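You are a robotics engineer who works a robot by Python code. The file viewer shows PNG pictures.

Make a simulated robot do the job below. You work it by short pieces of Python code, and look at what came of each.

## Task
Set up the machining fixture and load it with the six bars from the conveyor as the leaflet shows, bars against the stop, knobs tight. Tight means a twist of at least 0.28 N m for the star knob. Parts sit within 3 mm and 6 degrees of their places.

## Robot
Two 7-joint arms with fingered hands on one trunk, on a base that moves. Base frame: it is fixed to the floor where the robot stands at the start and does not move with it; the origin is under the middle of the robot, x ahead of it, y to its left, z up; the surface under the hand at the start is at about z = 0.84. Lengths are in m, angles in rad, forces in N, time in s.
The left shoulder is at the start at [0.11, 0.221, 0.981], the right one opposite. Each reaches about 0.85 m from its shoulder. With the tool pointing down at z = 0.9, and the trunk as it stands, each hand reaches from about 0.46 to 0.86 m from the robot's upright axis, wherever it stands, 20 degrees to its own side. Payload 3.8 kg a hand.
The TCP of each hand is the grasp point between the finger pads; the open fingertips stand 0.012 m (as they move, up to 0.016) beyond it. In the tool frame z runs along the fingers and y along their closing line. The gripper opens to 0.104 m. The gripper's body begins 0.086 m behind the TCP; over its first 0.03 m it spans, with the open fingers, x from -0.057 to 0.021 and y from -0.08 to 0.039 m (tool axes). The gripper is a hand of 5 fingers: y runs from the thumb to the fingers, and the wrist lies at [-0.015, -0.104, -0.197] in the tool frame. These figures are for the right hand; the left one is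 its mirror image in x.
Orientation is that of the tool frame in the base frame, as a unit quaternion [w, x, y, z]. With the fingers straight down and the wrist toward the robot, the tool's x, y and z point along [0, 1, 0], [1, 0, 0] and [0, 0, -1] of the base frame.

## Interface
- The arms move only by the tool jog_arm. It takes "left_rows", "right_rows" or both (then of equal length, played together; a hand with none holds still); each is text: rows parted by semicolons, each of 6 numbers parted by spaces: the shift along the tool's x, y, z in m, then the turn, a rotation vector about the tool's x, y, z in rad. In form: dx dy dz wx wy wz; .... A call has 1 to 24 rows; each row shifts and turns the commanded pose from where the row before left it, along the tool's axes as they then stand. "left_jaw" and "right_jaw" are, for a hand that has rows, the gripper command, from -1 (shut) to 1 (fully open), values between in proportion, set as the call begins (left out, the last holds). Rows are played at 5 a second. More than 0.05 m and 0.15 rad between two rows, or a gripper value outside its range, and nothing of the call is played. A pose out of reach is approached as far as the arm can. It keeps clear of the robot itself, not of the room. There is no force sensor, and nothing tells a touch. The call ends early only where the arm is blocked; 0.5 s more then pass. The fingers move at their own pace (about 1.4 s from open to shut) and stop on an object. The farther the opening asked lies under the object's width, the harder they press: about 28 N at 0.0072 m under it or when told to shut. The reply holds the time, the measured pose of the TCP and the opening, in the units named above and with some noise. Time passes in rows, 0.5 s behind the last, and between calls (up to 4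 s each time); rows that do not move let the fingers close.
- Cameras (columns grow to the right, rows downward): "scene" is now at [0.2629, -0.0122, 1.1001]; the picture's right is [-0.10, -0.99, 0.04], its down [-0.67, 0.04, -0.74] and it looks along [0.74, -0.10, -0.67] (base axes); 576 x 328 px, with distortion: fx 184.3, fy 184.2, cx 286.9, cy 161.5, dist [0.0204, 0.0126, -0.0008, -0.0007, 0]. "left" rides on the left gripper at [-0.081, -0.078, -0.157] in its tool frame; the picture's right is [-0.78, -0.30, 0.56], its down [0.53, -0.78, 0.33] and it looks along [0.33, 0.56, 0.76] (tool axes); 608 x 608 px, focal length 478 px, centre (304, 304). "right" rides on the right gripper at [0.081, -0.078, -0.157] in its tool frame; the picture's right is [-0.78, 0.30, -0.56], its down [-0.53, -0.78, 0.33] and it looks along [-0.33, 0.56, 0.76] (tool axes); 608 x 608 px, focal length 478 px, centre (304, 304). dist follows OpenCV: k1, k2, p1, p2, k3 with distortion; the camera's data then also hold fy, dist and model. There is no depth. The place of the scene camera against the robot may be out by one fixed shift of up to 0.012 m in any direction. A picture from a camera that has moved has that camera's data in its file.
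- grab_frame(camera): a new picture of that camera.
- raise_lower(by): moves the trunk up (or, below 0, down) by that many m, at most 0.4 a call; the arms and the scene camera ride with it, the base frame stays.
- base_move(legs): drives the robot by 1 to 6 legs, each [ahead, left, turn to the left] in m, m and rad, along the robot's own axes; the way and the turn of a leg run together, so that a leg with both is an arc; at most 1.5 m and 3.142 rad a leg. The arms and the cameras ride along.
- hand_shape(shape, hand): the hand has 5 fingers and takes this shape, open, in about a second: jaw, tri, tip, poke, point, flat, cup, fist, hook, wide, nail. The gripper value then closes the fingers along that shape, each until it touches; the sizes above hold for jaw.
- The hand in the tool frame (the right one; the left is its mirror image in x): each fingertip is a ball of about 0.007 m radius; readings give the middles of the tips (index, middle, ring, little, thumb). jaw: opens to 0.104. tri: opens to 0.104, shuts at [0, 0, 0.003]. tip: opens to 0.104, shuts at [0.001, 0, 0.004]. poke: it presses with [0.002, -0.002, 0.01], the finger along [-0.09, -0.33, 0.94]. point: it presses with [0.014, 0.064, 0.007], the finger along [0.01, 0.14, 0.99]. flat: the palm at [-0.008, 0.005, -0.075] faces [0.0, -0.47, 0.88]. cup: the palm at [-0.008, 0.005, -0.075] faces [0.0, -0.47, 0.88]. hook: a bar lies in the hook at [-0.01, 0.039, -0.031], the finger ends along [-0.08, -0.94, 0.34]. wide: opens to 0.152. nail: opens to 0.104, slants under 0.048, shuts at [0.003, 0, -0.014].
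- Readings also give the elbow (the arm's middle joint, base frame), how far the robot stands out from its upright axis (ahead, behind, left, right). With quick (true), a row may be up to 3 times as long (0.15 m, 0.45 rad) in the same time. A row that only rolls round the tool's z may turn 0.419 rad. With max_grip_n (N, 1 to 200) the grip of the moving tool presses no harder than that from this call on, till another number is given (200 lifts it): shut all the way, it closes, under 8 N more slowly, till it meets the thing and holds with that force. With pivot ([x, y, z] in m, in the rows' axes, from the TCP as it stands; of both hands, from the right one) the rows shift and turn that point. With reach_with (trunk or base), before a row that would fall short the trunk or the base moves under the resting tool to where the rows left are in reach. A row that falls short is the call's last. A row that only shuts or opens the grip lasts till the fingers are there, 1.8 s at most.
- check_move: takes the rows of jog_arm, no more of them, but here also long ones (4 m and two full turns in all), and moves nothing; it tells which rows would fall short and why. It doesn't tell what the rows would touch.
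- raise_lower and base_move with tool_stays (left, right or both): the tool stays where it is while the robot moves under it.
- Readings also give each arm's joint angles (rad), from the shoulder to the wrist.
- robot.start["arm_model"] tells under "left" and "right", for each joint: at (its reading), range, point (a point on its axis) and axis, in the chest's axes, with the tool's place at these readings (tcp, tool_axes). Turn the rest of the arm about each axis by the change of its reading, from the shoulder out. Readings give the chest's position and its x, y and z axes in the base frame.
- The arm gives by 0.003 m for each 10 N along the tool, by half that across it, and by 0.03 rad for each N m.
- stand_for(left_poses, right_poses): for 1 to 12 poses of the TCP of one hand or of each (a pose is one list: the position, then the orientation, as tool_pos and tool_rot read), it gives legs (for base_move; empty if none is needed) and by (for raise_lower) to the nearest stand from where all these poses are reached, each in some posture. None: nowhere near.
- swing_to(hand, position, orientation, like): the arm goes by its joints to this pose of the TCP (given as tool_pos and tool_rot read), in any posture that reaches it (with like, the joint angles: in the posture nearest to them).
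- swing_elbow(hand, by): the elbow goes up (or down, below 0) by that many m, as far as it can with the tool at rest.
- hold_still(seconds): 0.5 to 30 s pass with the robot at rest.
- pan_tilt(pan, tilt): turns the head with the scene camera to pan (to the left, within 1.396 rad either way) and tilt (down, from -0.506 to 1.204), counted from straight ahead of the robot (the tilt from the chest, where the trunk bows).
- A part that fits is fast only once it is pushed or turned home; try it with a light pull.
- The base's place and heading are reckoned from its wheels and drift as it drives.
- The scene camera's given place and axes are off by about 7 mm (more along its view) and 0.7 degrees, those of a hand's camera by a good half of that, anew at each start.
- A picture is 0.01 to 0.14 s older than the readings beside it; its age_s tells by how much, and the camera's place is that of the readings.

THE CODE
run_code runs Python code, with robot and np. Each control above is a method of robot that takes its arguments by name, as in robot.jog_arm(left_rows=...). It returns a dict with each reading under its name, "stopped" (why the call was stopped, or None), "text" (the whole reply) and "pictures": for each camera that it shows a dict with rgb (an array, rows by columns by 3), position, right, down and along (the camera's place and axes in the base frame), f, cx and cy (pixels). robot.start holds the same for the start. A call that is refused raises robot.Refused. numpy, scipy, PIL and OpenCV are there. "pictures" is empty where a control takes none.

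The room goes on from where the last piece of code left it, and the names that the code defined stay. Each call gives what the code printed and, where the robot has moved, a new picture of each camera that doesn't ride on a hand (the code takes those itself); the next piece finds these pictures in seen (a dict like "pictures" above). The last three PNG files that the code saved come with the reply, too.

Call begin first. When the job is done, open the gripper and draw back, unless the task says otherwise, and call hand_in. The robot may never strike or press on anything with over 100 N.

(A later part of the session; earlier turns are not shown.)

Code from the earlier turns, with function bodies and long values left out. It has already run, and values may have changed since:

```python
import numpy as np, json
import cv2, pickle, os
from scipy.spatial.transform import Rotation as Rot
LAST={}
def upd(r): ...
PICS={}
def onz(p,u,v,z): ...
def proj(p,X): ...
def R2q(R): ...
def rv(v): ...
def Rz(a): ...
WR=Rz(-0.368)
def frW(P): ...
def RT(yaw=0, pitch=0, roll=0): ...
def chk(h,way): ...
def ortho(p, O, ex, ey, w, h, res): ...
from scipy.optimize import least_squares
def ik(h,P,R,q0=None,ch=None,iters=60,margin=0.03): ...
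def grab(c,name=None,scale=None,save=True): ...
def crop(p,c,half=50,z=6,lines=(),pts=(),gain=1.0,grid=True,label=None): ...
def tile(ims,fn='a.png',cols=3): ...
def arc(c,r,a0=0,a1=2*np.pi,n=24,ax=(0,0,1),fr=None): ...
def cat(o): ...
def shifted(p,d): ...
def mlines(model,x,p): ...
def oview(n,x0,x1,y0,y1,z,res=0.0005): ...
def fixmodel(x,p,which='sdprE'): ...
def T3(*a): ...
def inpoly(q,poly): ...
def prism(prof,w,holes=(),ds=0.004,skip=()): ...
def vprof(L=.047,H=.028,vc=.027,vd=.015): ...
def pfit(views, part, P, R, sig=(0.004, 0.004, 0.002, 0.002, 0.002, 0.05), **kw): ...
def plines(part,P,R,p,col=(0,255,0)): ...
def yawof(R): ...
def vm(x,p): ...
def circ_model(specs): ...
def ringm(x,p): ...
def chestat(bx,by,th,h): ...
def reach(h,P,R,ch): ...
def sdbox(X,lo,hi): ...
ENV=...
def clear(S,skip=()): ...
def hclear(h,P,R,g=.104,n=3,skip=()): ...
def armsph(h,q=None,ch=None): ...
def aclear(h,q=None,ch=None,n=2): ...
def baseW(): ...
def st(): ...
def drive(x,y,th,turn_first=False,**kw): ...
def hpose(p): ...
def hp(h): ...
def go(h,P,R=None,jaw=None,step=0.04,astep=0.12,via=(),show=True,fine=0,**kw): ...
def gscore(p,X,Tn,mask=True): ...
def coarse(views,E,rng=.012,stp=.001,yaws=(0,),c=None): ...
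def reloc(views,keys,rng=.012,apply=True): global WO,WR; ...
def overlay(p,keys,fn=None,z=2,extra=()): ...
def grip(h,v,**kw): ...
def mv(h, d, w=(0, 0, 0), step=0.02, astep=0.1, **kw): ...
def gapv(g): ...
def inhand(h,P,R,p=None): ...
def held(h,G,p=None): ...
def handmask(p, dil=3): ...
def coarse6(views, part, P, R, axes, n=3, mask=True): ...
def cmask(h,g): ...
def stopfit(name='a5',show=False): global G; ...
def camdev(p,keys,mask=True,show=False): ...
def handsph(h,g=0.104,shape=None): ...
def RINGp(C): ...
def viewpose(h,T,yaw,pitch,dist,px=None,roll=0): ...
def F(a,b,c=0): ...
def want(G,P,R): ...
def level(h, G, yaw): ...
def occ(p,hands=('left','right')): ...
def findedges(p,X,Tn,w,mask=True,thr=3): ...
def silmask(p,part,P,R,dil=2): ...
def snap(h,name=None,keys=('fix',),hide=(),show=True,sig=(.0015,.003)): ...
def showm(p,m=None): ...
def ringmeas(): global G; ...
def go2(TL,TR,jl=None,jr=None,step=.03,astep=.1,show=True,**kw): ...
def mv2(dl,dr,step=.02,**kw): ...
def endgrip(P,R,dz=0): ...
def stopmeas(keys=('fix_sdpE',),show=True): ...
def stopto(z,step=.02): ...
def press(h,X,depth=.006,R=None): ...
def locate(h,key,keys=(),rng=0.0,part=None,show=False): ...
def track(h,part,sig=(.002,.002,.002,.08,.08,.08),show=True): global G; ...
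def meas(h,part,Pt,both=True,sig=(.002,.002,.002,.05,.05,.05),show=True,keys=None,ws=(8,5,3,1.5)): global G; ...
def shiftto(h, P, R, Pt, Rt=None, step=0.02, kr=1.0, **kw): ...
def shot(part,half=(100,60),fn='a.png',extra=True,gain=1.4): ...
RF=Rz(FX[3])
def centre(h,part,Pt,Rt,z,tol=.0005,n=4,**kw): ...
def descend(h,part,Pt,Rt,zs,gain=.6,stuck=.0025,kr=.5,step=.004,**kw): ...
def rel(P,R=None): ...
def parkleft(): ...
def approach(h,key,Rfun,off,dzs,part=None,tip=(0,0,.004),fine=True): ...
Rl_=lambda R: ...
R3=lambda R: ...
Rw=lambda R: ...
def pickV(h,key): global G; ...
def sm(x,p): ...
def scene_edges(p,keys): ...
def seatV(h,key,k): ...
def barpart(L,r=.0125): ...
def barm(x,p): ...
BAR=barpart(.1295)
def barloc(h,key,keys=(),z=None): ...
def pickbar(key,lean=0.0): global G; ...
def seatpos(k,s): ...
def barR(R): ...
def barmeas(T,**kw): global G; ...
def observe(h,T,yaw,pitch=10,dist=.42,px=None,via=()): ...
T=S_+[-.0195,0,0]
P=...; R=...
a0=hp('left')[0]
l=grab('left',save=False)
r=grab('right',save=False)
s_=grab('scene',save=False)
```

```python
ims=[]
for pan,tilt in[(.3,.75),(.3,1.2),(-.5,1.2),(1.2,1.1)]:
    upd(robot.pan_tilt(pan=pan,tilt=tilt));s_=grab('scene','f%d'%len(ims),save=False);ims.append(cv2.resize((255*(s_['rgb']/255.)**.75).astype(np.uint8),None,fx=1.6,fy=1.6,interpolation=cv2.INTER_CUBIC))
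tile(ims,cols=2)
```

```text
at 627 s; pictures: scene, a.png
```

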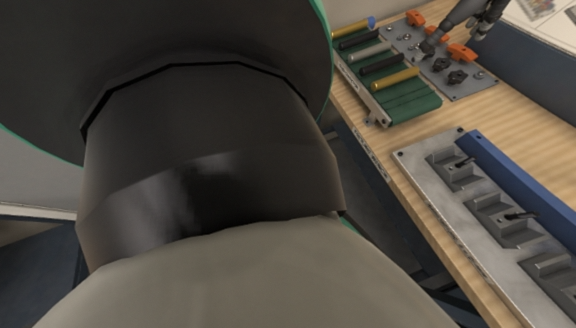

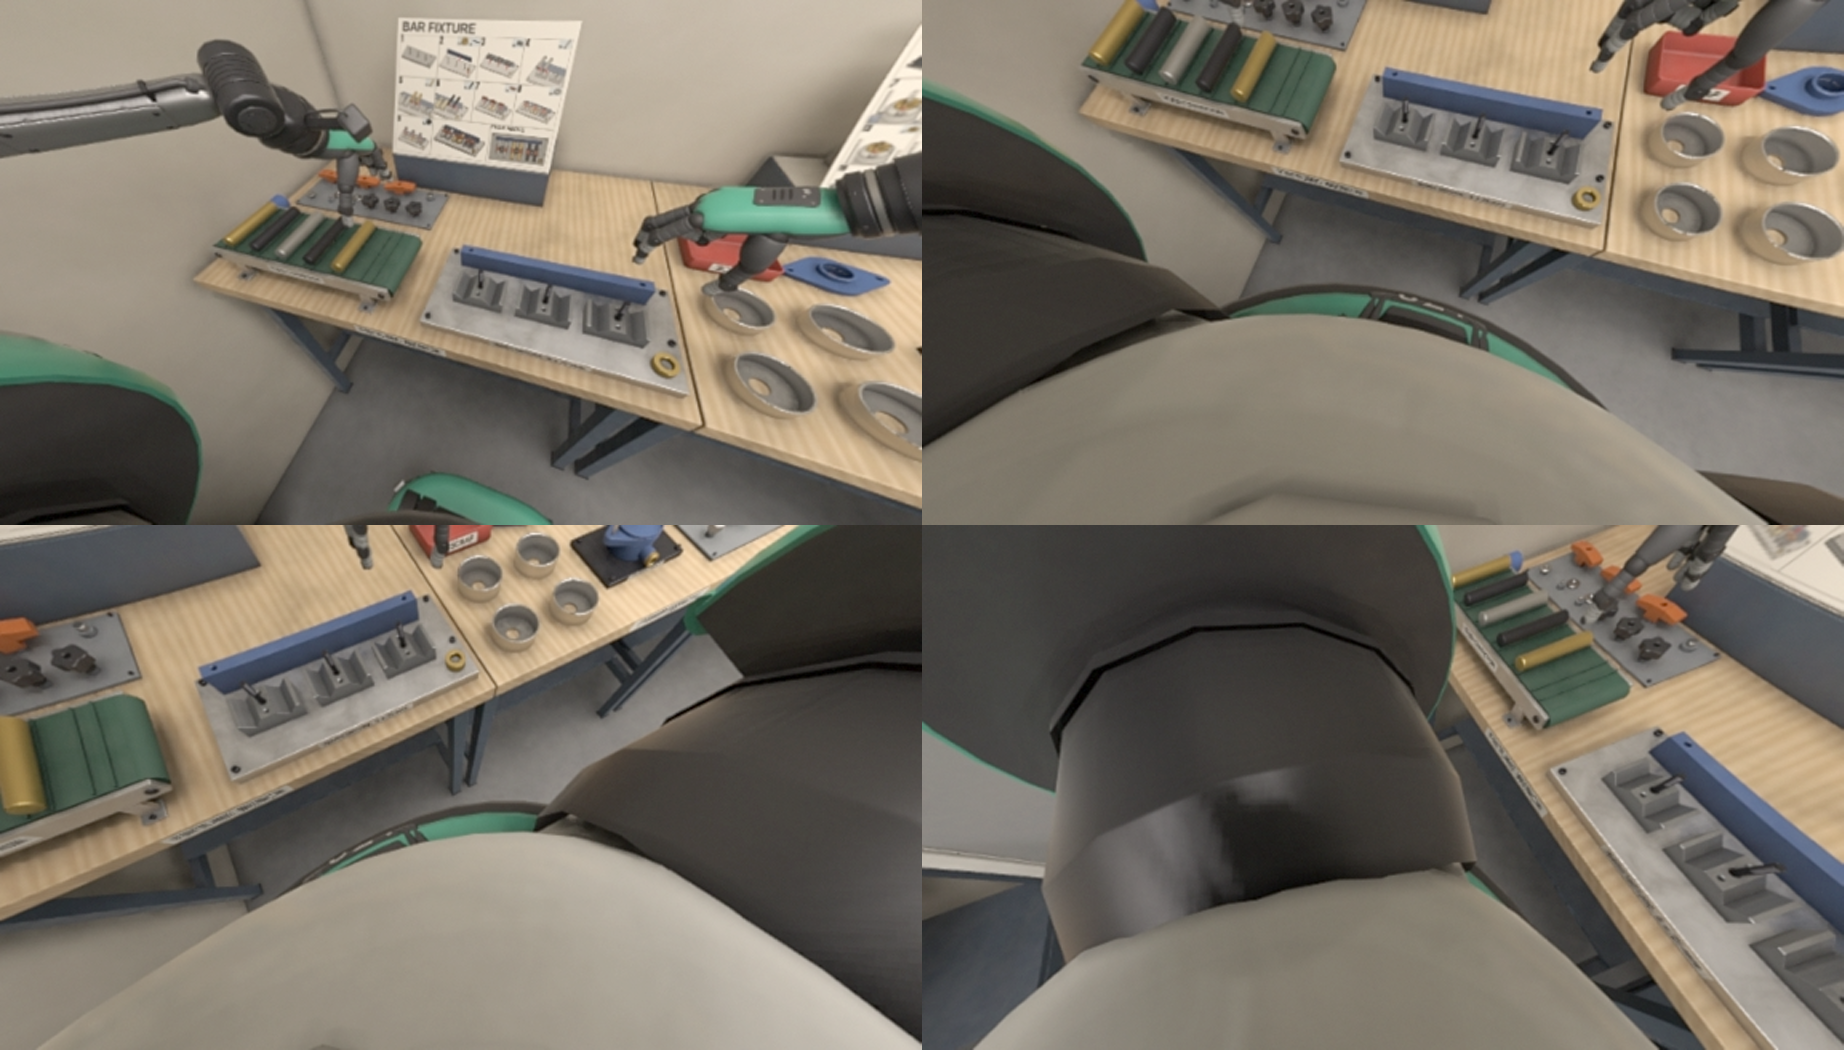

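```python
upd(robot.pan_tilt(pan=.2,tilt=.6))
go('right',[.5,-.36,1.08],RT(.7),show=False)
upd(robot.hand_shape(shape='tri',hand='left'));grip('left',-.5)
go('left',[.48,.15,1.15],RT(0))
def swing(h,P,R,like):
    q,e=ik(h,P,R,np.array(like,float));print('target q',q,e)
    return upd(robot.swing_to(hand=h,position=[float(x) for x in frW(P)],orientation=R2q(WR@R),like=[float(x) for x in q]))
try: swing('left',np.array([.48,.15,1.15]),RT(0),[1.2,.9,-.7,2.0,1.1,-1.5,.7])
except robot.Refused as e: print(e)
st()
```

```text
gap 0.027 [[-0.0093, 0.02, 0.0039], [0.0089, 0.021, 0.0044], [0.0248, -0.0069, -0.0543], [0.0373, -0.008, -0.0621], [-0.0005, -0.0199, 0.0018]]
left at [0.4814 0.1496 1.1489] err [ 1.4 -0.4 -1.1] [-0.22  0.15 -0.25] gap 0.0277 q [-0.611, 1.833, 1.082, 2.213, 1.461, -1.328, 0.909] [('lwall', 141), ('conv', 354)]
target q [ 1.1802  1.1763 -0.5887  2.2159  1.2252 -1.7077  0.8277] 0.0
left [0.4809 0.1489 1.1504] z [-0.0011 -0.0016 -1.    ] gap 0.0277 q [-0.089, 1.984, 0.564, 2.206, 1.618, -1.168, 0.904] elb [0.1333 0.3849 1.3212] [('lwall', 156), ('conv', 369)] [('conv', 204), ('stud1', 241)]
right [ 0.5002 -0.359   1.0805] z [ 0.0049  0.0029 -1.    ] gap 0.0702 q [1.459, 1.384, -1.108, 2.023, 1.696, -1.173, -0.072] elb [ 0.1552 -0.6018  1.1927] [('table', 339), ('stud3', 350)] [('stud3', 155), ('stop', 168)]
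base [ 0.0432 -0.0946 -0.0137] chest [ 0.0396 -0.0974  1.1999] pitch 0.091 trunk [-0.285, 0.171] out [0.525, 0.376, 0.56, 0.573] t 638.5
at 639 s; pictures: scene
```

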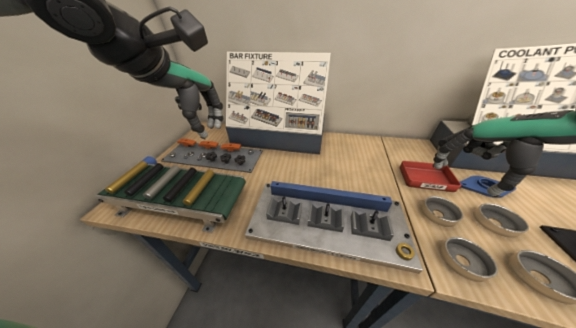

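```python
try: r=swing('left',np.array([.68,.05,1.15]),RT(0,.2),[1.5,.4,-.9,1.3,.9,-1.3,.4]);print(r['text'][:150])
except robot.Refused as e: print(e)
st()
```

```text
target q [ 1.4503  0.6002 -0.9114  1.5849  0.759  -1.4976  0.7298] 0.0
clock: 642.0
left_tool_pos: [0.6018, -0.182, 1.1492]
left_tool_rot: [0.082, 0.82, 0.564, 0.058]
left_finger_gap: 0.0277
left_shape: tri
left_fingertip
left [0.68   0.0486 1.1492] z [ 0.1998  0.0023 -0.9798] gap 0.0277 q [1.508, 0.628, -0.993, 1.583, 0.808, -1.464, 0.764] elb [0.3327 0.2734 1.1745] [('conv', 176), ('table', 258)] [('leaf', 215), ('conv', 228)]
right [ 0.5005 -0.359   1.0806] z [ 0.0049  0.0029 -1.    ] gap 0.0702 q [1.45, 1.384, -1.096, 2.023, 1.696, -1.176, -0.07] elb [ 0.1538 -0.6001  1.1922] [('table', 339), ('stud3', 351)] [('stud3', 155), ('stop', 168)]
base [ 0.0432 -0.0946 -0.0137] chest [ 0.0381 -0.0982  1.1991] pitch 0.092 trunk [-0.272, 0.185] out [0.688, 0.376, 0.452, 0.573] t 642.0
at 642 s; pictures: scene
```

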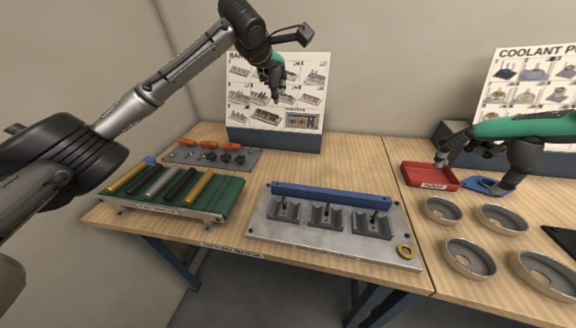

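```python
def plan(h,way,g=None,n=6):
    # rough preview of the arm and hand clearances along a way
    q=np.array(LAST[h+'_joint angles']);P,R=hp(h);g=LAST[h+'_finger_gap'] if g is None else g;worst={};emax=0
    for P1,R1 in way:
        w=Rot.from_matrix(R1@R.T).as_rotvec()
        for t in np.linspace(0,1,n+1)[1:]:
            Pm=P+(np.array(P1)-P)*t;Rm=rv(w*t)@R;q,e=ik(h,Pm,Rm,q);emax=max(e,emax)
            for k,v in [('a_'+k,v) for k,v in aclear(h,q)]+hclear(h,Pm,Rm,g):worst[k]=min(worst.get(k,999),v)
        P,R=np.array(P1),R1
    print(' plan q',np.round(q,2),'err %.4f'%emax,sorted(worst.items(),key=lambda kv:kv[1])[:4],'|',chk(h,way).split('\n')[0][:160])
upd(robot.swing_elbow(hand='left',by=-0.08));st()
way=[(np.array([.5,.2,1.07]),RT(-.3,.2)),(np.array([.34,.33,1.02]),RT(-.6,.3)),(np.array([.31,.34,.90]),RT(-.6,.45))]
plan('left',way)
```

```text
left [0.6803 0.0492 1.1495] z [ 0.1987  0.0007 -0.9801] gap 0.0277 q [1.196, 0.319, -0.471, 1.581, 0.393, -1.674, 0.457] elb [0.341  0.1998 1.0935] [('conv', 96), ('table', 177)] [('leaf', 215), ('conv', 228)]
right [ 0.5003 -0.359   1.0805] z [ 0.0049  0.0029 -1.    ] gap 0.0702 q [1.45, 1.384, -1.096, 2.023, 1.696, -1.175, -0.07] elb [ 0.1538 -0.6001  1.1922] [('table', 339), ('stud3', 351)] [('stud3', 155), ('stop', 168)]
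base [ 0.0432 -0.0946 -0.0137] chest [ 0.0379 -0.0982  1.1994] pitch 0.091 trunk [-0.272, 0.185] out [0.689, 0.376, 0.373, 0.573] t 643.4
 plan q [-0.23  0.15  1.16  2.02  1.52 -1.75 -1.18] err 0.0000 [('conv', 61), ('table', 69), ('a_conv', 86), ('a_lwall', 116)] | every row is in reach
at 643 s; pictures: scene
```

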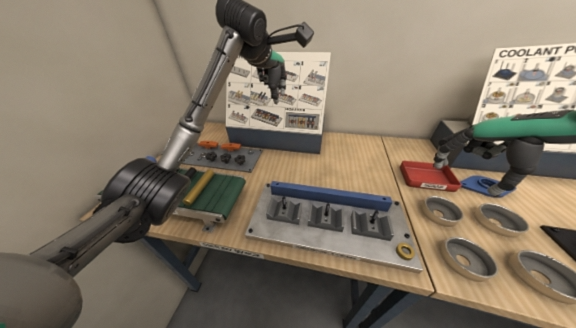

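```python
go('left',*way[0]);go('left',*way[1]);a=grab('left','u0',save=False);go('left',*way[2]);b=grab('left','u1',save=False)
tile([crop(v,(304,304),304,1,grid=False,gain=1.5) for v in(a,b)])
```

```text
left at [0.4992 0.1987 1.0691] err [-0.8 -1.3 -0.9] [-0.   -0.1   0.04] gap 0.0277 q [0.29, 0.723, 0.284, 2.262, 0.956, -1.588, 0.079] [('conv', 191), ('table', 200)]
left at [0.3393 0.3296 1.0198] err [-0.7 -0.4 -0.2] [-0.12 -0.16 -0.07] gap 0.0277 q [-0.264, 0.485, 1.117, 2.183, 1.59, -1.717, -0.74] [('lwall', 138), ('conv', 261)]
left at [0.3096 0.3407 0.9002] err [-0.4  0.7  0.2] [ 0.09  0.35 -0.3 ] gap 0.0277 q [-0.393, 0.218, 1.087, 2.005, 1.62, -1.595, -1.204] [('lwall', 115), ('conv', 213)]
at 648 s; pictures: scene, a.png
```

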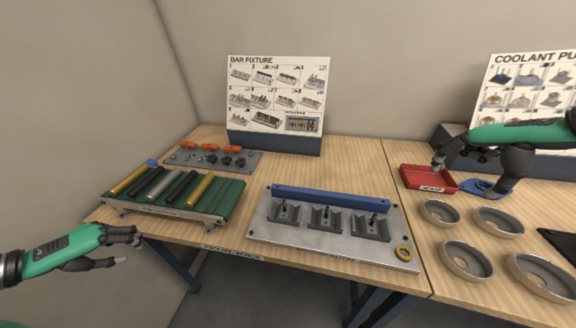

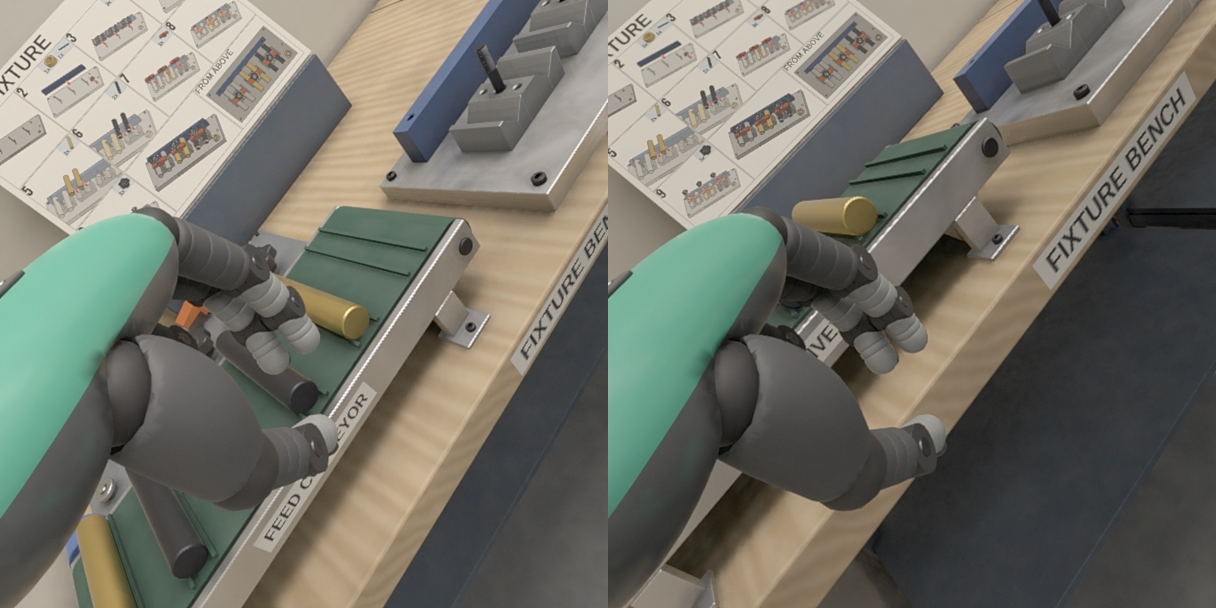

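```python
way=[(np.array([.30,.36,.79]),RT(-.5,.5))];plan('left',way)
go('left',*way[0]);b=grab('left','u2',save=False)
im=ortho(b,[.45,.62,.96],[0,-1,0],[0,0,-1],.6,.16,.0004);im=(255*(im/255.)**.5).astype(np.uint8);print(b['position'])
tile([im],'a.png');tile([crop(b,(304,304),304,1,grid=False,gain=1.8)],'b.png')
```

```text
plan q [-0.35  0.11  1.05  1.72  1.58 -1.49 -1.52] err 0.0000 [('table', 44), ('conv', 67), ('a_lwall', 108), ('lwall', 108)] | every row is in reach
left at [0.2977 0.3618 0.791 ] err [-2.3  1.8  1. ] [0.13 0.22 0.39] gap 0.0277 q [-0.36, 0.112, 1.051, 1.717, 1.578, -1.487, -1.524] [('lwall', 108), ('table', 202)]
[0.1289 0.3578 0.8901]
at 650 s; pictures: scene, a.png, b.png
```

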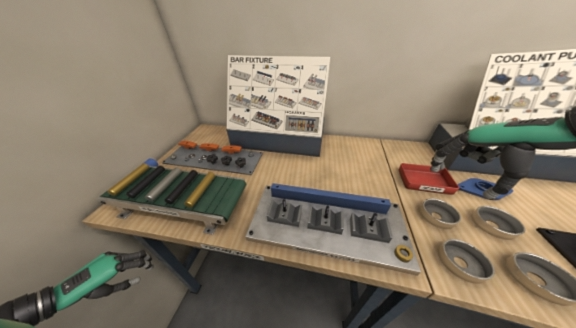

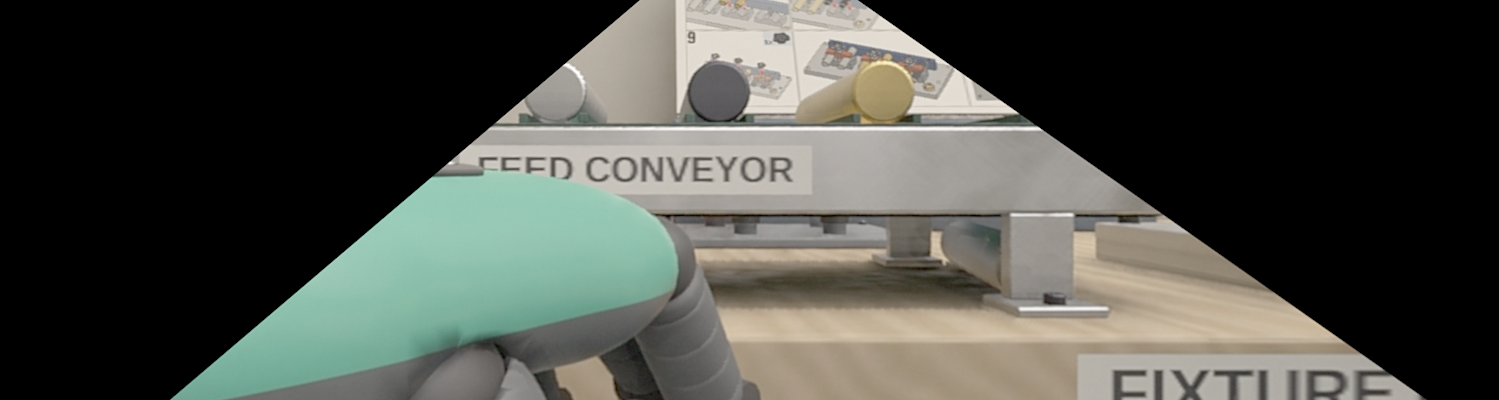

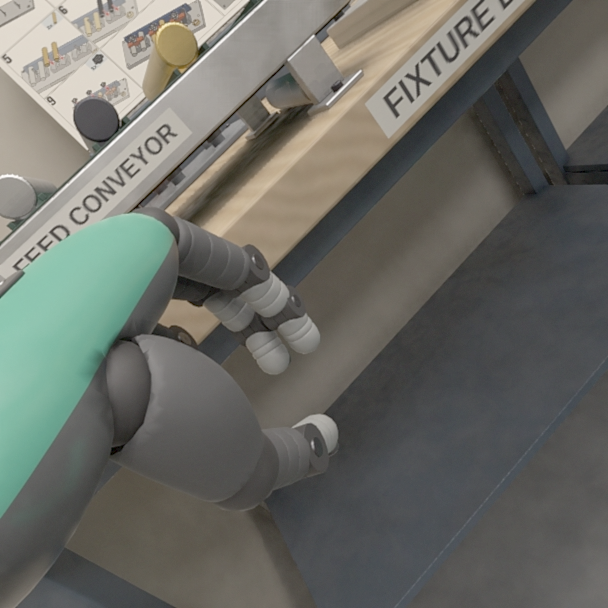

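```python
def u2w(u,v,x=.45): return np.array([x,.62-u*.0004,.96-v*.0004])
C=b['position']
for n,(u,v),z in[('far end',(960,243),.8552),('rear foot L',(873,265),.843),('rear foot R',(943,265),.843),('front foot L',(1020,317),.843),('front foot R',(1108,317),.843)]:
    d=u2w(u,v)-C;print(n,C+d*(z-C[2])/d[2])
way=[(np.array([.30,.24,.80]),RT(-.45,.5))];plan('left',way)
go('left',*way[0]);c=grab('left','u3',save=False);print(c['position'])
im=ortho(c,[.45,.40,.96],[0,-1,0],[0,0,-1],.4,.16,.0003);im=(255*(im/255.)**.5).astype(np.uint8)
tile([im],'a.png')
```

```text
far end [0.5393 0.2021 0.8552]
rear foot L [0.5477 0.2443 0.843 ]
rear foot R [0.5477 0.2078 0.843 ]
front foot L [0.3947 0.2371 0.843 ]
front foot R [0.3947 0.208  0.843 ]
 plan q [-0.48 -0.25  0.91  2.12  1.43 -1.36 -1.47] err 0.0000 [('table', 48), ('conv', 82), ('a_lwall', 129), ('lwall', 129)] | every row is in reach
left at [0.3013 0.2391 0.7998] err [ 1.3 -0.9 -0.2] [-0.14 -0.11 -0.16] gap 0.0277 q [-0.7, -0.049, 0.737, 2.114, 1.614, -1.093, -1.461] [('table', 208), ('conv', 227)]
[0.1321 0.2288 0.898 ]
at 651 s; pictures: scene, a.png
```

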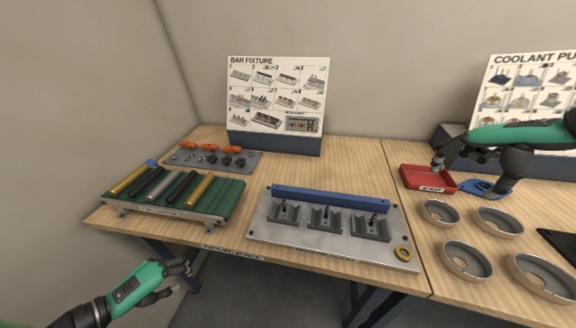

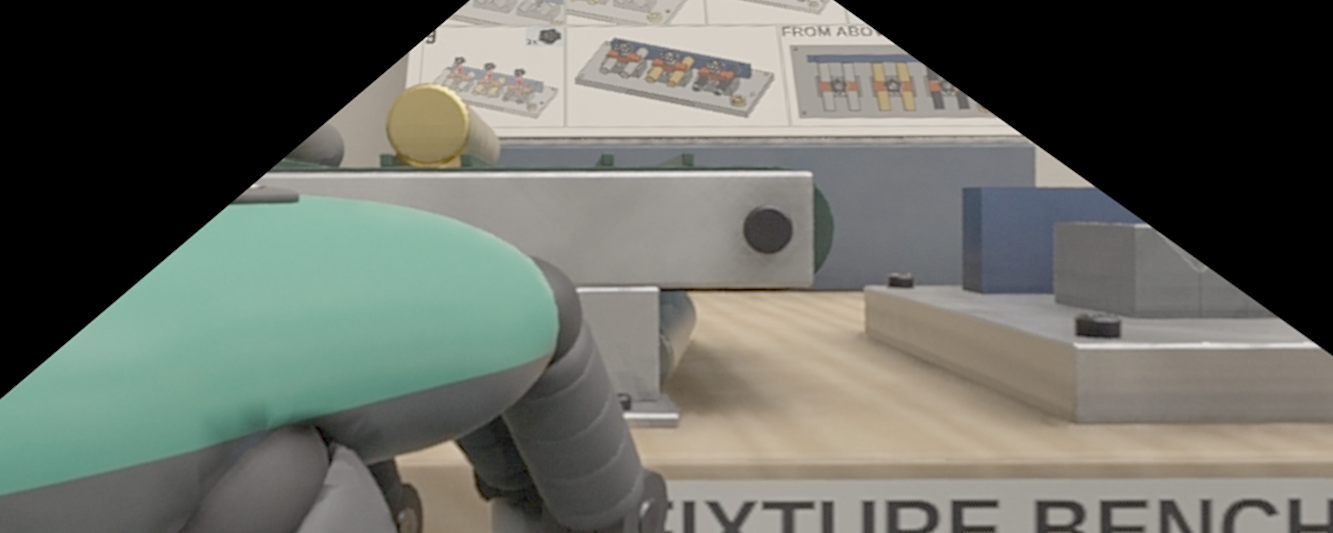

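```python
go('left',[.30,.17,.80],RT(-.45,.5));d_=grab('left','u4',save=False)
go('left',[.26,.30,.93],RT(-.5,.5))
for sh in('flat','point','cup'):
    upd(robot.hand_shape(shape=sh,hand='left'));print(sh,LAST['left_fingertips'])
    if sh=='flat':e_=grab('left','u5',save=False);s_=grab('scene',save=False)
upd(robot.hand_shape(shape='flat',hand='left'))
tile([crop('u2',[.47,.21,.858],60,5,gain=1.8),crop('u3',[.47,.21,.858],60,5,gain=1.8),crop('u4',[.47,.21,.858],60,5,gain=1.8),e_['rgb'],crop(s_,hp('left')[0]+[0,0,.04],60,5),crop('c1',[.42,.21,.86],75,4,gain=1.5)])
```

```text
left at [0.2998 0.1694 0.7997] err [-0.2 -0.6 -0.3] [ 0.22 -0.08 -0.04] gap 0.0277 q [-0.885, -0.028, 0.497, 2.255, 1.583, -0.826, -1.468] [('table', 209), ('conv', 228)]
left at [0.2607 0.3004 0.9305] err [0.7 0.4 0.5] [ 0.08 -0.18 -0.05] gap 0.0277 q [-0.99, 0.197, 1.072, 2.264, 2.033, -1.126, -1.309] [('lwall', 166), ('conv', 284)]
flat [[-0.0121, 0.0935, -0.0219], [0.0098, 0.103, -0.0159], [0.0324, 0.089, -0.0153], [0.0557, 0.069, -0.0304], [-0.0452, 0.054, -0.0464]]
point [[-0.0139, 0.064, 0.0001], [0.0102, -0.0079, -0.0516], [0.0239, -0.0097, -0.057], [0.0388, -0.0109, -0.0626], [-0.0175, 0.0338, -0.0283]]
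cup [[-0.0191, 0.0983, -0.027], [0.009, 0.1028, -0.0164], [0.0389, 0.0956, -0.0221], [0.0635, 0.0683, -0.03], [-0.0527, 0.0402, -0.0348]]
at 658 s; pictures: scene, a.png
```

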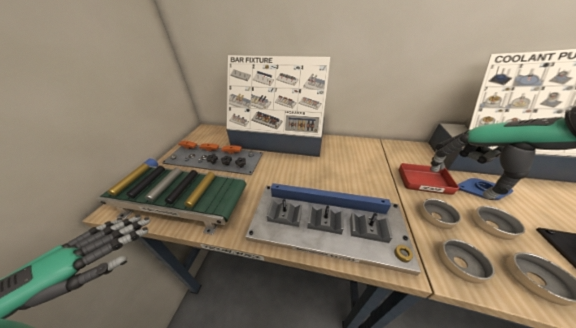

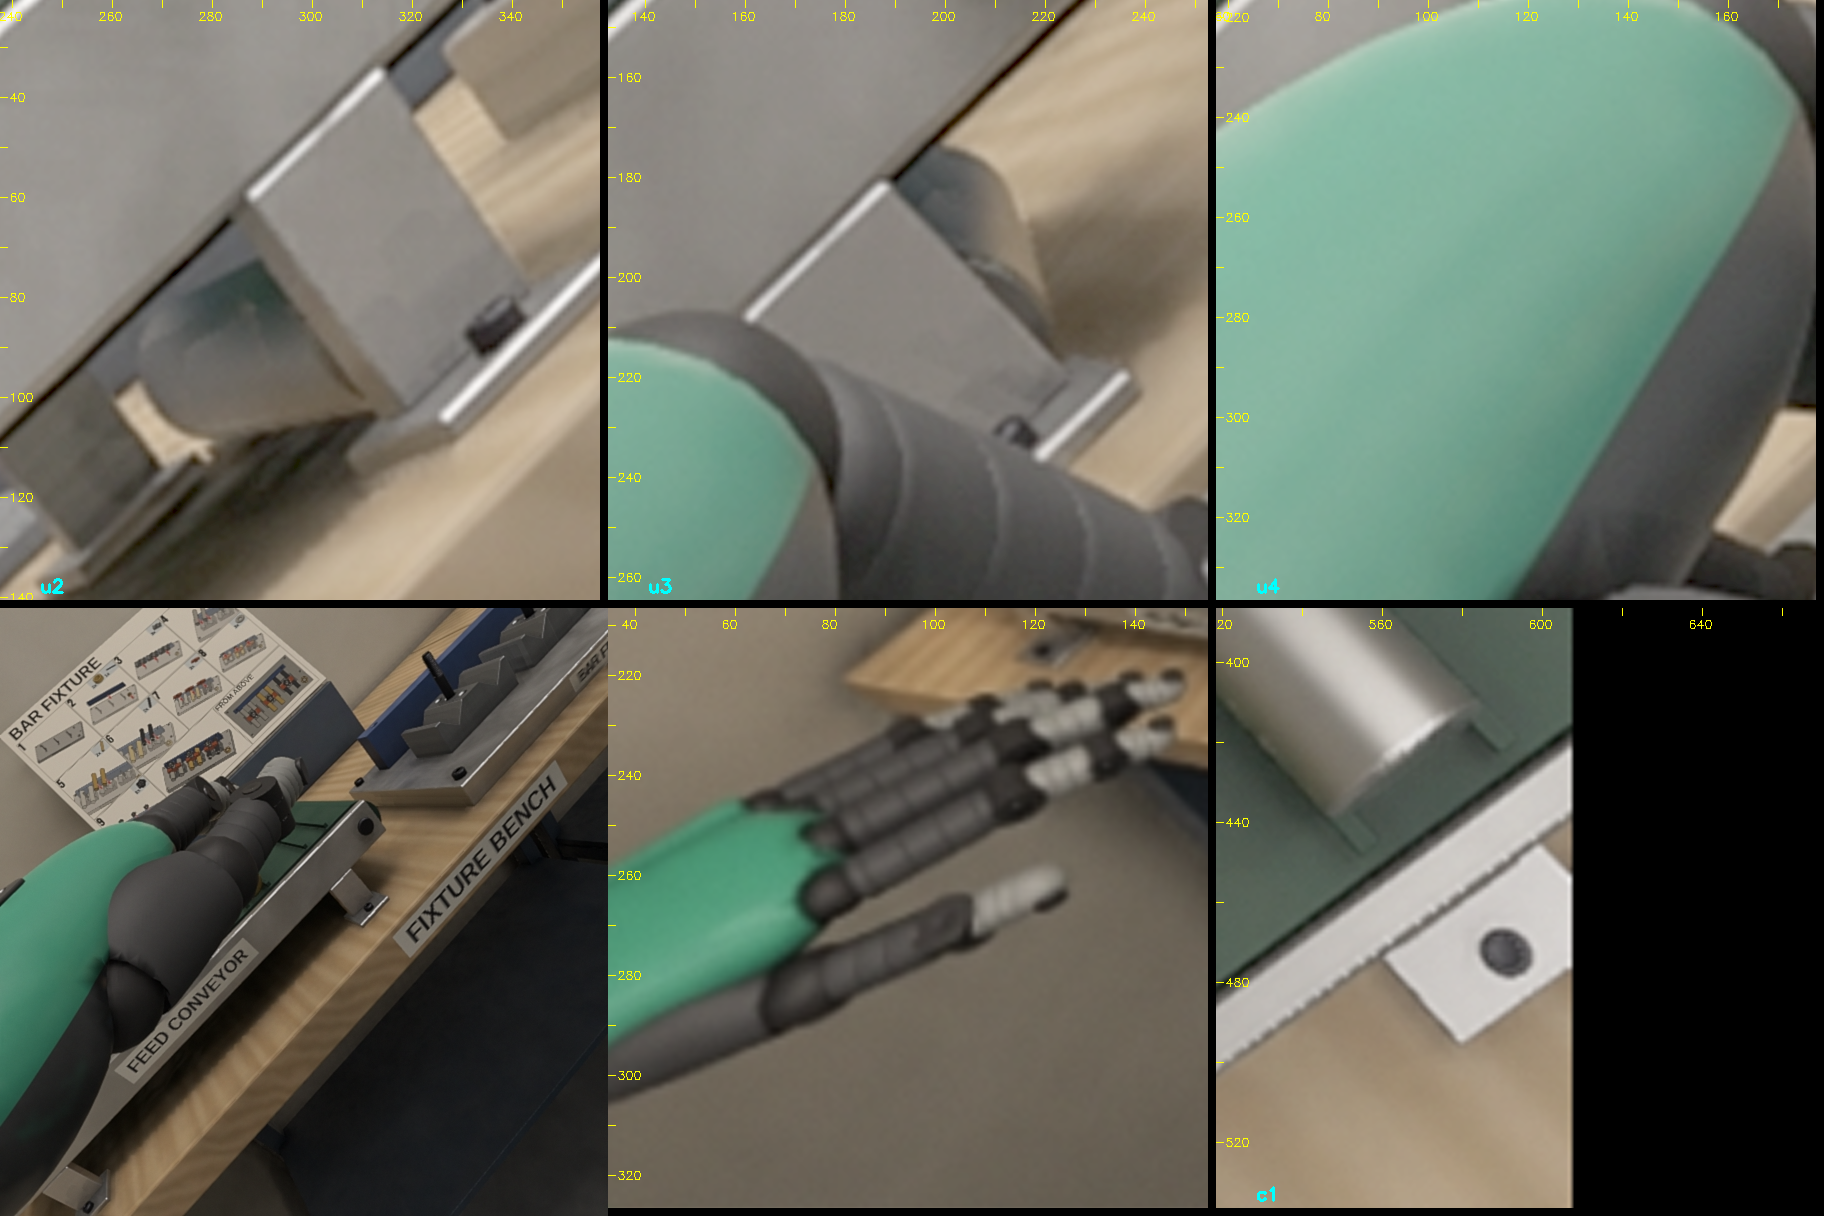

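```python
go('left',[.26,.30,.93],RT(-.5,.5),show=False)
A=T3('u2',314,34.5,'u3',188,181.5);B=T3('u2',287,60,'u3',160.5,208.5);T3('u2',326,104,'u3',218,236,'c1',580,495)
for n,u,v in[('u2',308,115),('u2',328,109),('u2',277,112),('u2',252,140),('u3',238.5,223)]:print(n,u,v,onz(PICS[n],u,v,.8427))
pts={'u2':[(265.5,90),(270,103),(278,108),(290,107),(305,104.5)],'u3':[(203,174.5),(210,178),(214,185),(218,197),(221,208)]}
def res(x):
    r=[];d=np.array([np.cos(x[2]),np.sin(x[2]),0]);c=np.array([x[0],x[1],.8552]);E=np.vstack([arc(c+s_*.065*d,.0123,n=60,ax=d)[0] for s_ in(1,-1)])
    for n,ps in pts.items():
        H=cv2.convexHull(proj(PICS[n],E).astype(np.float32));r+=[cv2.pointPolygonTest(H,(float(u),float(v)),True) for u,v in ps]
    return np.r_[r,(x[0]-.505)/.004]
s=least_squares(res,[.505,.2,-.2],diff_step=1e-3,x_scale=[.001,.001,.01]);print(s.x,s.fun)
LB=(np.r_[s.x[:2],.8552],Rz(s.x[2]))
tile([crop(n,[.47,.21,.858],60,5,plines(BAR,*LB,n),gain=1.8) for n in('u2','u3')])
```

```text
[0.422  0.2051 0.8756] [0.1 0.1]
[0.4249 0.2273 0.8753] [0.3 0.3]
[0.4115 0.2252 0.8434] [ 4.3 10.2  6.4]
u2 308 115 [0.4329 0.2344 0.8427]
u2 328 109 [0.3977 0.2369 0.8427]
u2 277 112 [0.569  0.2011 0.8427]
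u2 252 140 [0.549  0.2414 0.8427]
u3 238.5 223 [0.4003 0.2022 0.8427]
[ 0.5006  0.2011 -0.1657] [ 1.3449  0.4262 -1.4937 -2.8906 -3.9291  0.7492 -0.7341 -1.3257 -1.3214 -0.6851 -1.1095]
at 659 s; pictures: scene, a.png
```

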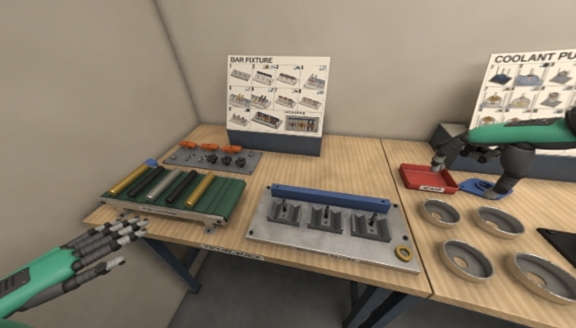

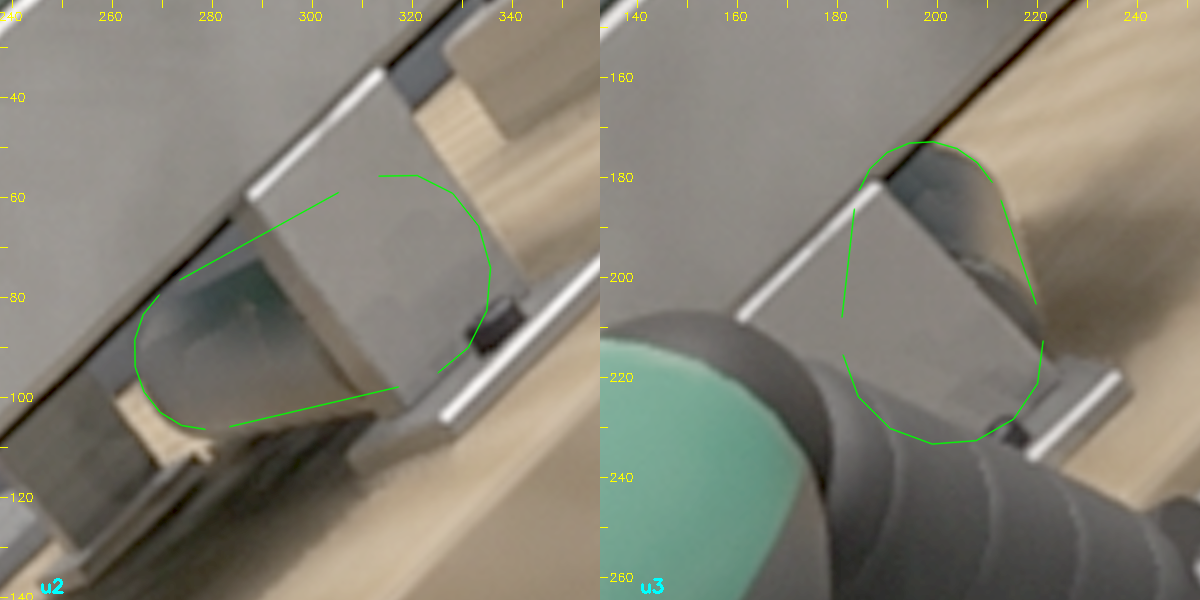

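```python
ENV['conv']=([.424,.15,.8755],[.586,.57,.9375])
way=[(np.array([.27,.30,1.03]),RT(-.4,.3)),(np.array([.48,.15,1.08]),RT(0,0))];plan('left',way)
go('left',*way[1],via=way[:1])
Pv,Rv=viewpose('right',[.48,.15,1.13],95,45,.40,(200,200));plan('right',[(Pv,Rv)]);print(Pv)
```

```text
plan q [-1.12  1.75  1.44  2.3   1.25 -1.31  0.96] err 0.0289 [('conv', 114), ('a_lwall', 122), ('table', 137), ('lwall', 172)] | left hand would fall short: row 2 (row 2: joint 4 at its end (1 is at the shoulder); short by 0.246 m and 0.471 rad; another posture of the arm reaches the last
left at [0.2807 0.2933 1.0323] err [-199.3  143.3  -47.7] [ -3.56 -16.15 -21.62] gap 0.0 q [-0.81, 0.34, 1.37, 2.51, 1.768, -1.34, -0.6] [('lwall', 203), ('conv', 335)]
 plan q [ 1.23  0.54 -0.96  1.34  2.39 -1.11 -1.21] err 0.0000 [('stud3', 133), ('stud2', 145), ('stop', 166), ('stud1', 178)] | every row is in reach
[ 0.5621 -0.075   1.1145]
at 660 s; pictures: scene
```

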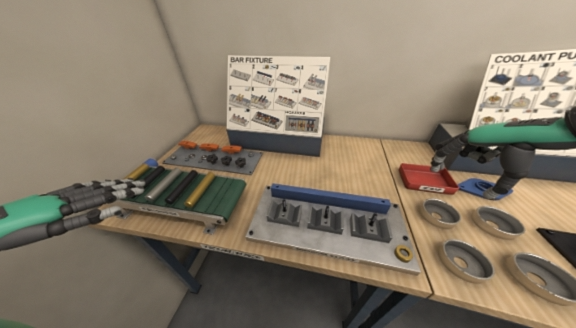

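```python
way=[(np.array([.48,.33,1.06]),RT(-.3,.2)),(np.array([.56,.2,1.08]),RT(0,0))];plan('left',way)
go('left',*way[1],via=way[:1])
Pv,Rv=viewpose('right',[.55,.2,1.12],100,42,.38,(190,210));plan('right',[(Pv,Rv)]);print(Pv)
go('right',Pv,Rv);ims=[]
for sh,v in(('point',None),('poke',None),('tip',1),('nail',gapv(.04)),('hook',None),('flat',None)):
    upd(robot.hand_shape(shape=sh,hand='left'))
    if v is not None:grip('left',v)
    p=grab('right','sh_'+sh,save=False);P,R=hp('left');print(sh,LAST['left_fingertips'])
    im=ortho(p,P+R@[-.01,-.08,-.14],R[:,1],R[:,2],.2,.17,.0004).copy()
    for y in np.arange(-.06,.12,.02):cv2.line(im,(int((y+.08)/.0004),0),(int((y+.08)/.0004),424),(255,255,0) if abs(y)<.001 else (150,150,90),1)
    for z in np.arange(-.12,.03,.02):cv2.line(im,(0,int((z+.14)/.0004)),(499,int((z+.14)/.0004)),(255,255,0) if abs(z)<.001 else (150,150,90),1)
    ims.append(im)
print(R.T@(p['position']-P));tile(ims)
```

```text
plan q [-0.73  1.9   0.93  1.96  1.38 -1.07  0.77] err 0.0000 [('conv', 102), ('a_lwall', 123), ('lwall', 184), ('table', 188)] | every row is in reach
left at [0.5607 0.2035 1.0799] err [ 0.7  3.5 -0.1] [-0.11  0.05 -0.02] gap 0.0 q [-0.696, 1.899, 0.895, 1.962, 1.391, -1.059, 0.759] [('lwall', 147), ('conv', 295)]
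 plan q [ 1.53 -0.03 -0.94  0.38  2.3  -1.43 -1.44] err 0.0152 [('stud3', 141), ('stud2', 169), ('stop', 170), ('a_stud3', 204)] | right hand would fall short: row 2 (row 2: the arm is stretched; short by 0.017 m and 0.052 rad; the last pose is in reach with the trunk moved by -0.1 m; with 
[0.6505 0.0041 1.124 ]
right at [ 0.6451 -0.0149  1.1207] err [ -5.4 -19.   -3.4] [-1.78  0.83 -2.4 ] gap 0.0702 q [1.58, -0.082, -0.887, 0.216, 2.224, -1.484, -1.466] [('stud3', 218), ('leaf', 247)]
point [[-0.0137, 0.0656, -0.0017], [0.009, -0.0077, -0.0526], [0.0251, -0.0111, -0.057], [0.0388, -0.0102, -0.0632], [-0.0193, 0.0324, -0.0267]]
poke [[-0.0015, 0.0057, 0.0051], [0.0091, -0.0036, -0.045], [0.0245, -0.007, -0.0491], [0.0384, -0.0089, -0.0554], [-0.0099, -0.0004, -0.0393]]
gap 0.1035 [[0.0008, 0.058, 0.0023], [0.009, -0.0045, -0.0464], [0.0253, -0.0072, -0.0556], [0.0362, -0.0076, -0.0611], [0.0006, -0.0585, 0.0018]]
tip [[0.0008, 0.058, 0.0023], [0.009, -0.0045, -0.0464], [0.0253, -0.0072, -0.0556], [0.0362, -0.0076, -0.0611], [0.0006, -0.0585, 0.0018]]
gap 0.0411 [[-0.0008, 0.027, -0.0141], [0.009, -0.0045, -0.0464], [0.0251, -0.0064, -0.0554], [0.037, -0.0082, -0.0623], [-0.0015, -0.0279, -0.0146]]
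nail [[-0.0008, 0.027, -0.0141], [0.009, -0.0045, -0.0464], [0.0251, -0.0064, -0.0554], [0.037, -0.0082, -0.0623], [-0.0015, -0.0279, -0.0146]]
hook [[-0.0085, 0.0332, -0.0164], [0.0108, 0.0384, -0.0098], [0.0279, 0.033, -0.0151], [0.0477, 0.0231, -0.0292], [-0.0485, 0.0492, -0.0421]]
flat [[-0.0115, 0.093, -0.0209], [0.0089, 0.1029, -0.0153], [0.032, 0.096, -0.0224], [0.0542, 0.0729, -0.033], [-0.0407, 0.0561, -0.0461]]
[-0.3916  0.0267 -0.1176]
at 674 s; pictures: scene, a.png
```

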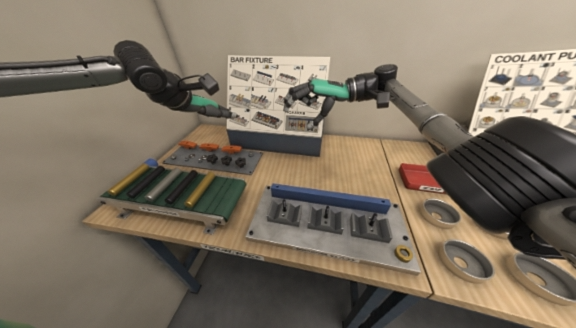

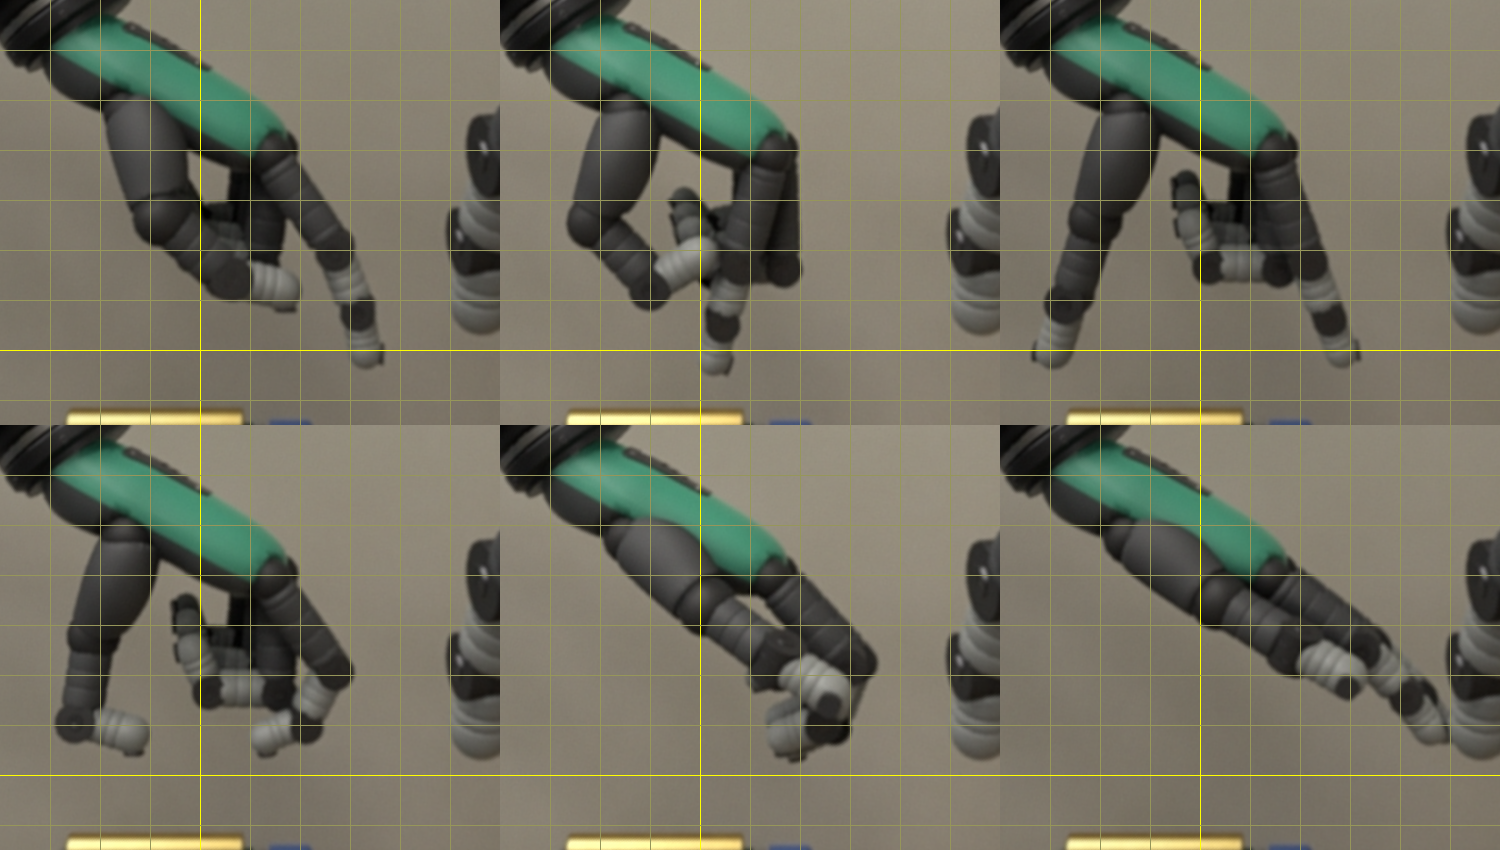

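```python
go('right',[.5,-.30,1.10],RT(.7),show=False)
def caps(L):
    S=[]
    for a,b,r0,r1 in L:
        a=np.array(a,float);b=np.array(b,float);n=max(2,int(np.linalg.norm(b-a)/.006)+1)
        for t in np.linspace(0,1,n):S.append(np.r_[a*(1-t)+b*t,r0*(1-t)+r1*t])
    return np.array(S)
def chain(pts,rs): return [(pts[i],pts[i+1],rs[i],rs[i+1]) for i in range(len(pts)-1)]
KX=[-.010,.008,.026,.043]   # left hand
def finger(i,tip,pip=None,dip=None):
    m=np.array([KX[i],.030-.003*(i>1)*(i-1),-.080-.003*(i>1)*(i-1)]);t=np.array(tip)
    pip=m+(t-m)*.55+[0,.003,0] if pip is None else np.array([m[0]*.5+t[0]*.5,*pip]);dip=m+(t-m)*.82+[0,.002,0] if dip is None else np.array([t[0],*dip])
    return chain([m,pip,dip,t],[.011,.009,.008,.0075])
def curled(i): return finger(i,[KX[i],-.006,-.055-.003*i],(.030-.003*i,-.028-.004*i),(.003-.002*i,-.030-.004*i))
def thumb(tip,mcp,ip):
    b=np.array([-.008,-.030,-.098]);return chain([b,b*.5+np.array(mcp)*.5,mcp,ip,tip],[.014,.0155,.0105,.010,.008])
BODY=[((x,.025,-.086),(x*.8+.002,-.055,-.122),.014,.019) for x in(-.008,.008,.025,.042)]+[((.015,-.062,-.135),(.015,-.104,-.197),.036,.042),((-.085,-.085,-.166),(-.085,-.085,-.167),.034,.034),((-.08,-.09,-.17),(0,-.09,-.17),.012,.012)]
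HS={'jaw':BODY+thumb([0,-.059,.002],[-.003,-.044,-.053],[-.001,-.053,-.019])+finger(0,[-.006,.058,.003])+finger(1,[.011,.059,.004])+finger(2,[.028,.06,0])+finger(3,[.043,.057,-.019]),
 'wide':BODY+thumb([0,-.083,-.015],[-.003,-.055,-.059],[-.001,-.072,-.033])+finger(0,[-.006,.083,-.015])+finger(1,[.011,.083,-.013])+finger(2,[.028,.083,-.017])+finger(3,[.045,.076,-.036]),
 'tip':BODY+thumb([0,-.059,.002],[-.003,-.044,-.053],[-.001,-.053,-.019])+finger(0,[0,.058,.002])+curled(1)+curled(2)+curled(3),
 'point':BODY+thumb([-.019,.032,-.026],[-.014,-.018,-.052],[-.018,.011,-.028])+finger(0,[-.014,.066,0],(.054,-.040),(.063,-.015))+curled(1)+curled(2)+curled(3),
 'poke':BODY+thumb([-.01,-.001,-.039],[-.012,-.045,-.051],[-.012,-.020,-.024])+finger(0,[-.002,.005,.004],(.014,-.034),(.008,-.010))+curled(1)+curled(2)+curled(3),
 'flat':BODY+thumb([-.042,.056,-.046],[-.03,.006,-.072],[-.038,.034,-.050])+finger(0,[-.012,.093,-.021],(.068,-.050),(.083,-.032))+finger(1,[.009,.103,-.016],(.071,-.05),(.09,-.03))+finger(2,[.032,.094,-.02],(.066,-.052),(.083,-.033))+finger(3,[.055,.072,-.032],(.052,-.056),(.064,-.043))}
HS={k:caps(v) for k,v in HS.items()}
BX={'table':([.378,-2,.805],[1.04,.6,.8427]),'conv':([.4245,.15,.8755],[.586,.57,.912]),'bars':([.441,.256,.912],[.571,.537,.9375]),'leg':([.4235,.204,.84],[.432,.228,.88]),'foot':([.404,.20,.84],[.436,.234,.8465]),'bolt':([.409,.212,.84],[.418,.221,.851]),
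 'rleg':([.579,.204,.84],[.587,.228,.88]),'rfoot':([.574,.20,.84],[.606,.234,.8465]),'plate':([.41,-.345,.84],[.609,.095,.8636]),'stop':([.56,-.3,.86],[.583,.06,.907]),'vb':([.467,-.29,.86],[.523,.048,.894]),'stud':([.49,-.245,.86],[.5,.005,.939]),'lwall':([-2,.615,0],[2,2,3]),
 'tray':([.675,.175,.84],[.83,.59,.848]),'knobs':([.68,.203,.84],[.73,.385,.885]),'stand':([.834,-.086,.84],[1.03,.342,.945]),'clamps':([.775,.265,.84],[.80,.58,.885])}
def wS(h,sh,P,R):
    S=HS[sh].copy()
    if h=='right':S[:,0]*=-1
    S[:,:3]=S[:,:3]@R.T+P;return S
def bclear(S): return {k:(sdbox(S[:,:3],*b)-S[:,3]).min() for k,b in BX.items()}
TIPS={'jaw':([0,-.059,.002],[.02,-.27,.96]),'wide':([0,-.083,-.015],[.03,-.54,.84]),'tip_t':([0,-.059,.002],[.02,-.27,.96]),'tip':([0,.058,.002],[.1,.31,.94]),'point':([-.014,.066,0],[-.04,.3,.95]),'poke':([-.002,.005,.004],[.08,-.25,.96]),'flat':([-.012,.093,-.021],[-.02,.73,.68])}
def fingerpose(h,key,X,az,slope,spin):
    t,d=map(lambda a:np.array(a,float),TIPS[key]);d/=np.linalg.norm(d)
    if h=='right':t[0]*=-1;d[0]*=-1
    D=np.array([np.cos(az)*np.cos(slope),np.sin(az)*np.cos(slope),-np.sin(slope)]);u=np.array([0,1.,0])-d*d[1];u/=np.linalg.norm(u);U=np.array([0,0,1.])-D*D[2];U/=np.linalg.norm(U);U=rv(D*spin)@U
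    R=np.c_[D,U,np.cross(D,U)]@np.c_[d,u,np.cross(d,u)].T;return np.array(X)-R@t,R
from scipy.optimize import differential_evolution
def pushof(X):
    d=LB[1][:,0];n=LB[1][:,1];return .0125+.0075-(np.array(X)-LB[0])@n
RES={}
for h in('left','right'):
  for key in TIPS:
    def cost(x):
        P,R=fingerpose(h,key,x[:3],*x[3:]);c=min(bclear(wS(h,key.split('_')[0],P,R)).values());return -pushof(x[:3])+20*max(0,.002-c)
    s=differential_evolution(cost,[(.445,.52),(.17,.24),(.851,.862),(-1.2,-.1),(-.1,.5),(-np.pi,np.pi)],maxiter=45,popsize=10,seed=1,polish=False,tol=0)
    RES[h,key]=s.x;print(h,key,'push %.1f'%(-s.fun*1e3),s.x)
```

```text
left jaw push 59.8 [ 0.445   0.17    0.8544 -0.6158  0.2827  1.4373]
left wide push 59.9 [ 0.445   0.17    0.8592 -0.2438  0.1203  1.5319]
left tip_t push 59.9 [ 0.445   0.17    0.8609 -0.3878  0.0639  1.4875]
left tip push 59.9 [ 0.445   0.17    0.8589 -0.351   0.2398 -2.535 ]
left point push 59.7 [ 0.4453  0.1701  0.859  -0.2706  0.1215 -2.546 ]
left poke push -3.3 [ 0.445   0.234   0.8616 -0.26   -0.053   1.7133]
left flat push 59.8 [ 0.4451  0.17    0.8605 -0.1829  0.1531  2.8168]
right jaw push 59.9 [ 0.445   0.17    0.855  -0.2771  0.1256  0.8122]
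right wide push 59.9 [ 0.445   0.17    0.8603 -0.2589  0.1715 -0.8279]
right tip_t push 59.9 [ 0.445   0.17    0.8558 -0.3185  0.1338  0.4993]
right tip push 59.9 [ 0.445   0.17    0.8607 -0.5218  0.1241 -2.1081]
right point push 59.9 [ 0.445   0.17    0.8558 -0.3017  0.1221 -1.6272]
right poke push 59.8 [ 0.4451  0.17    0.8563 -0.1491  0.0714 -1.968 ]
right flat push 59.8 [ 0.4451  0.17    0.8537 -0.2079  0.3141  0.0504]
at 677 s; pictures: scene
```

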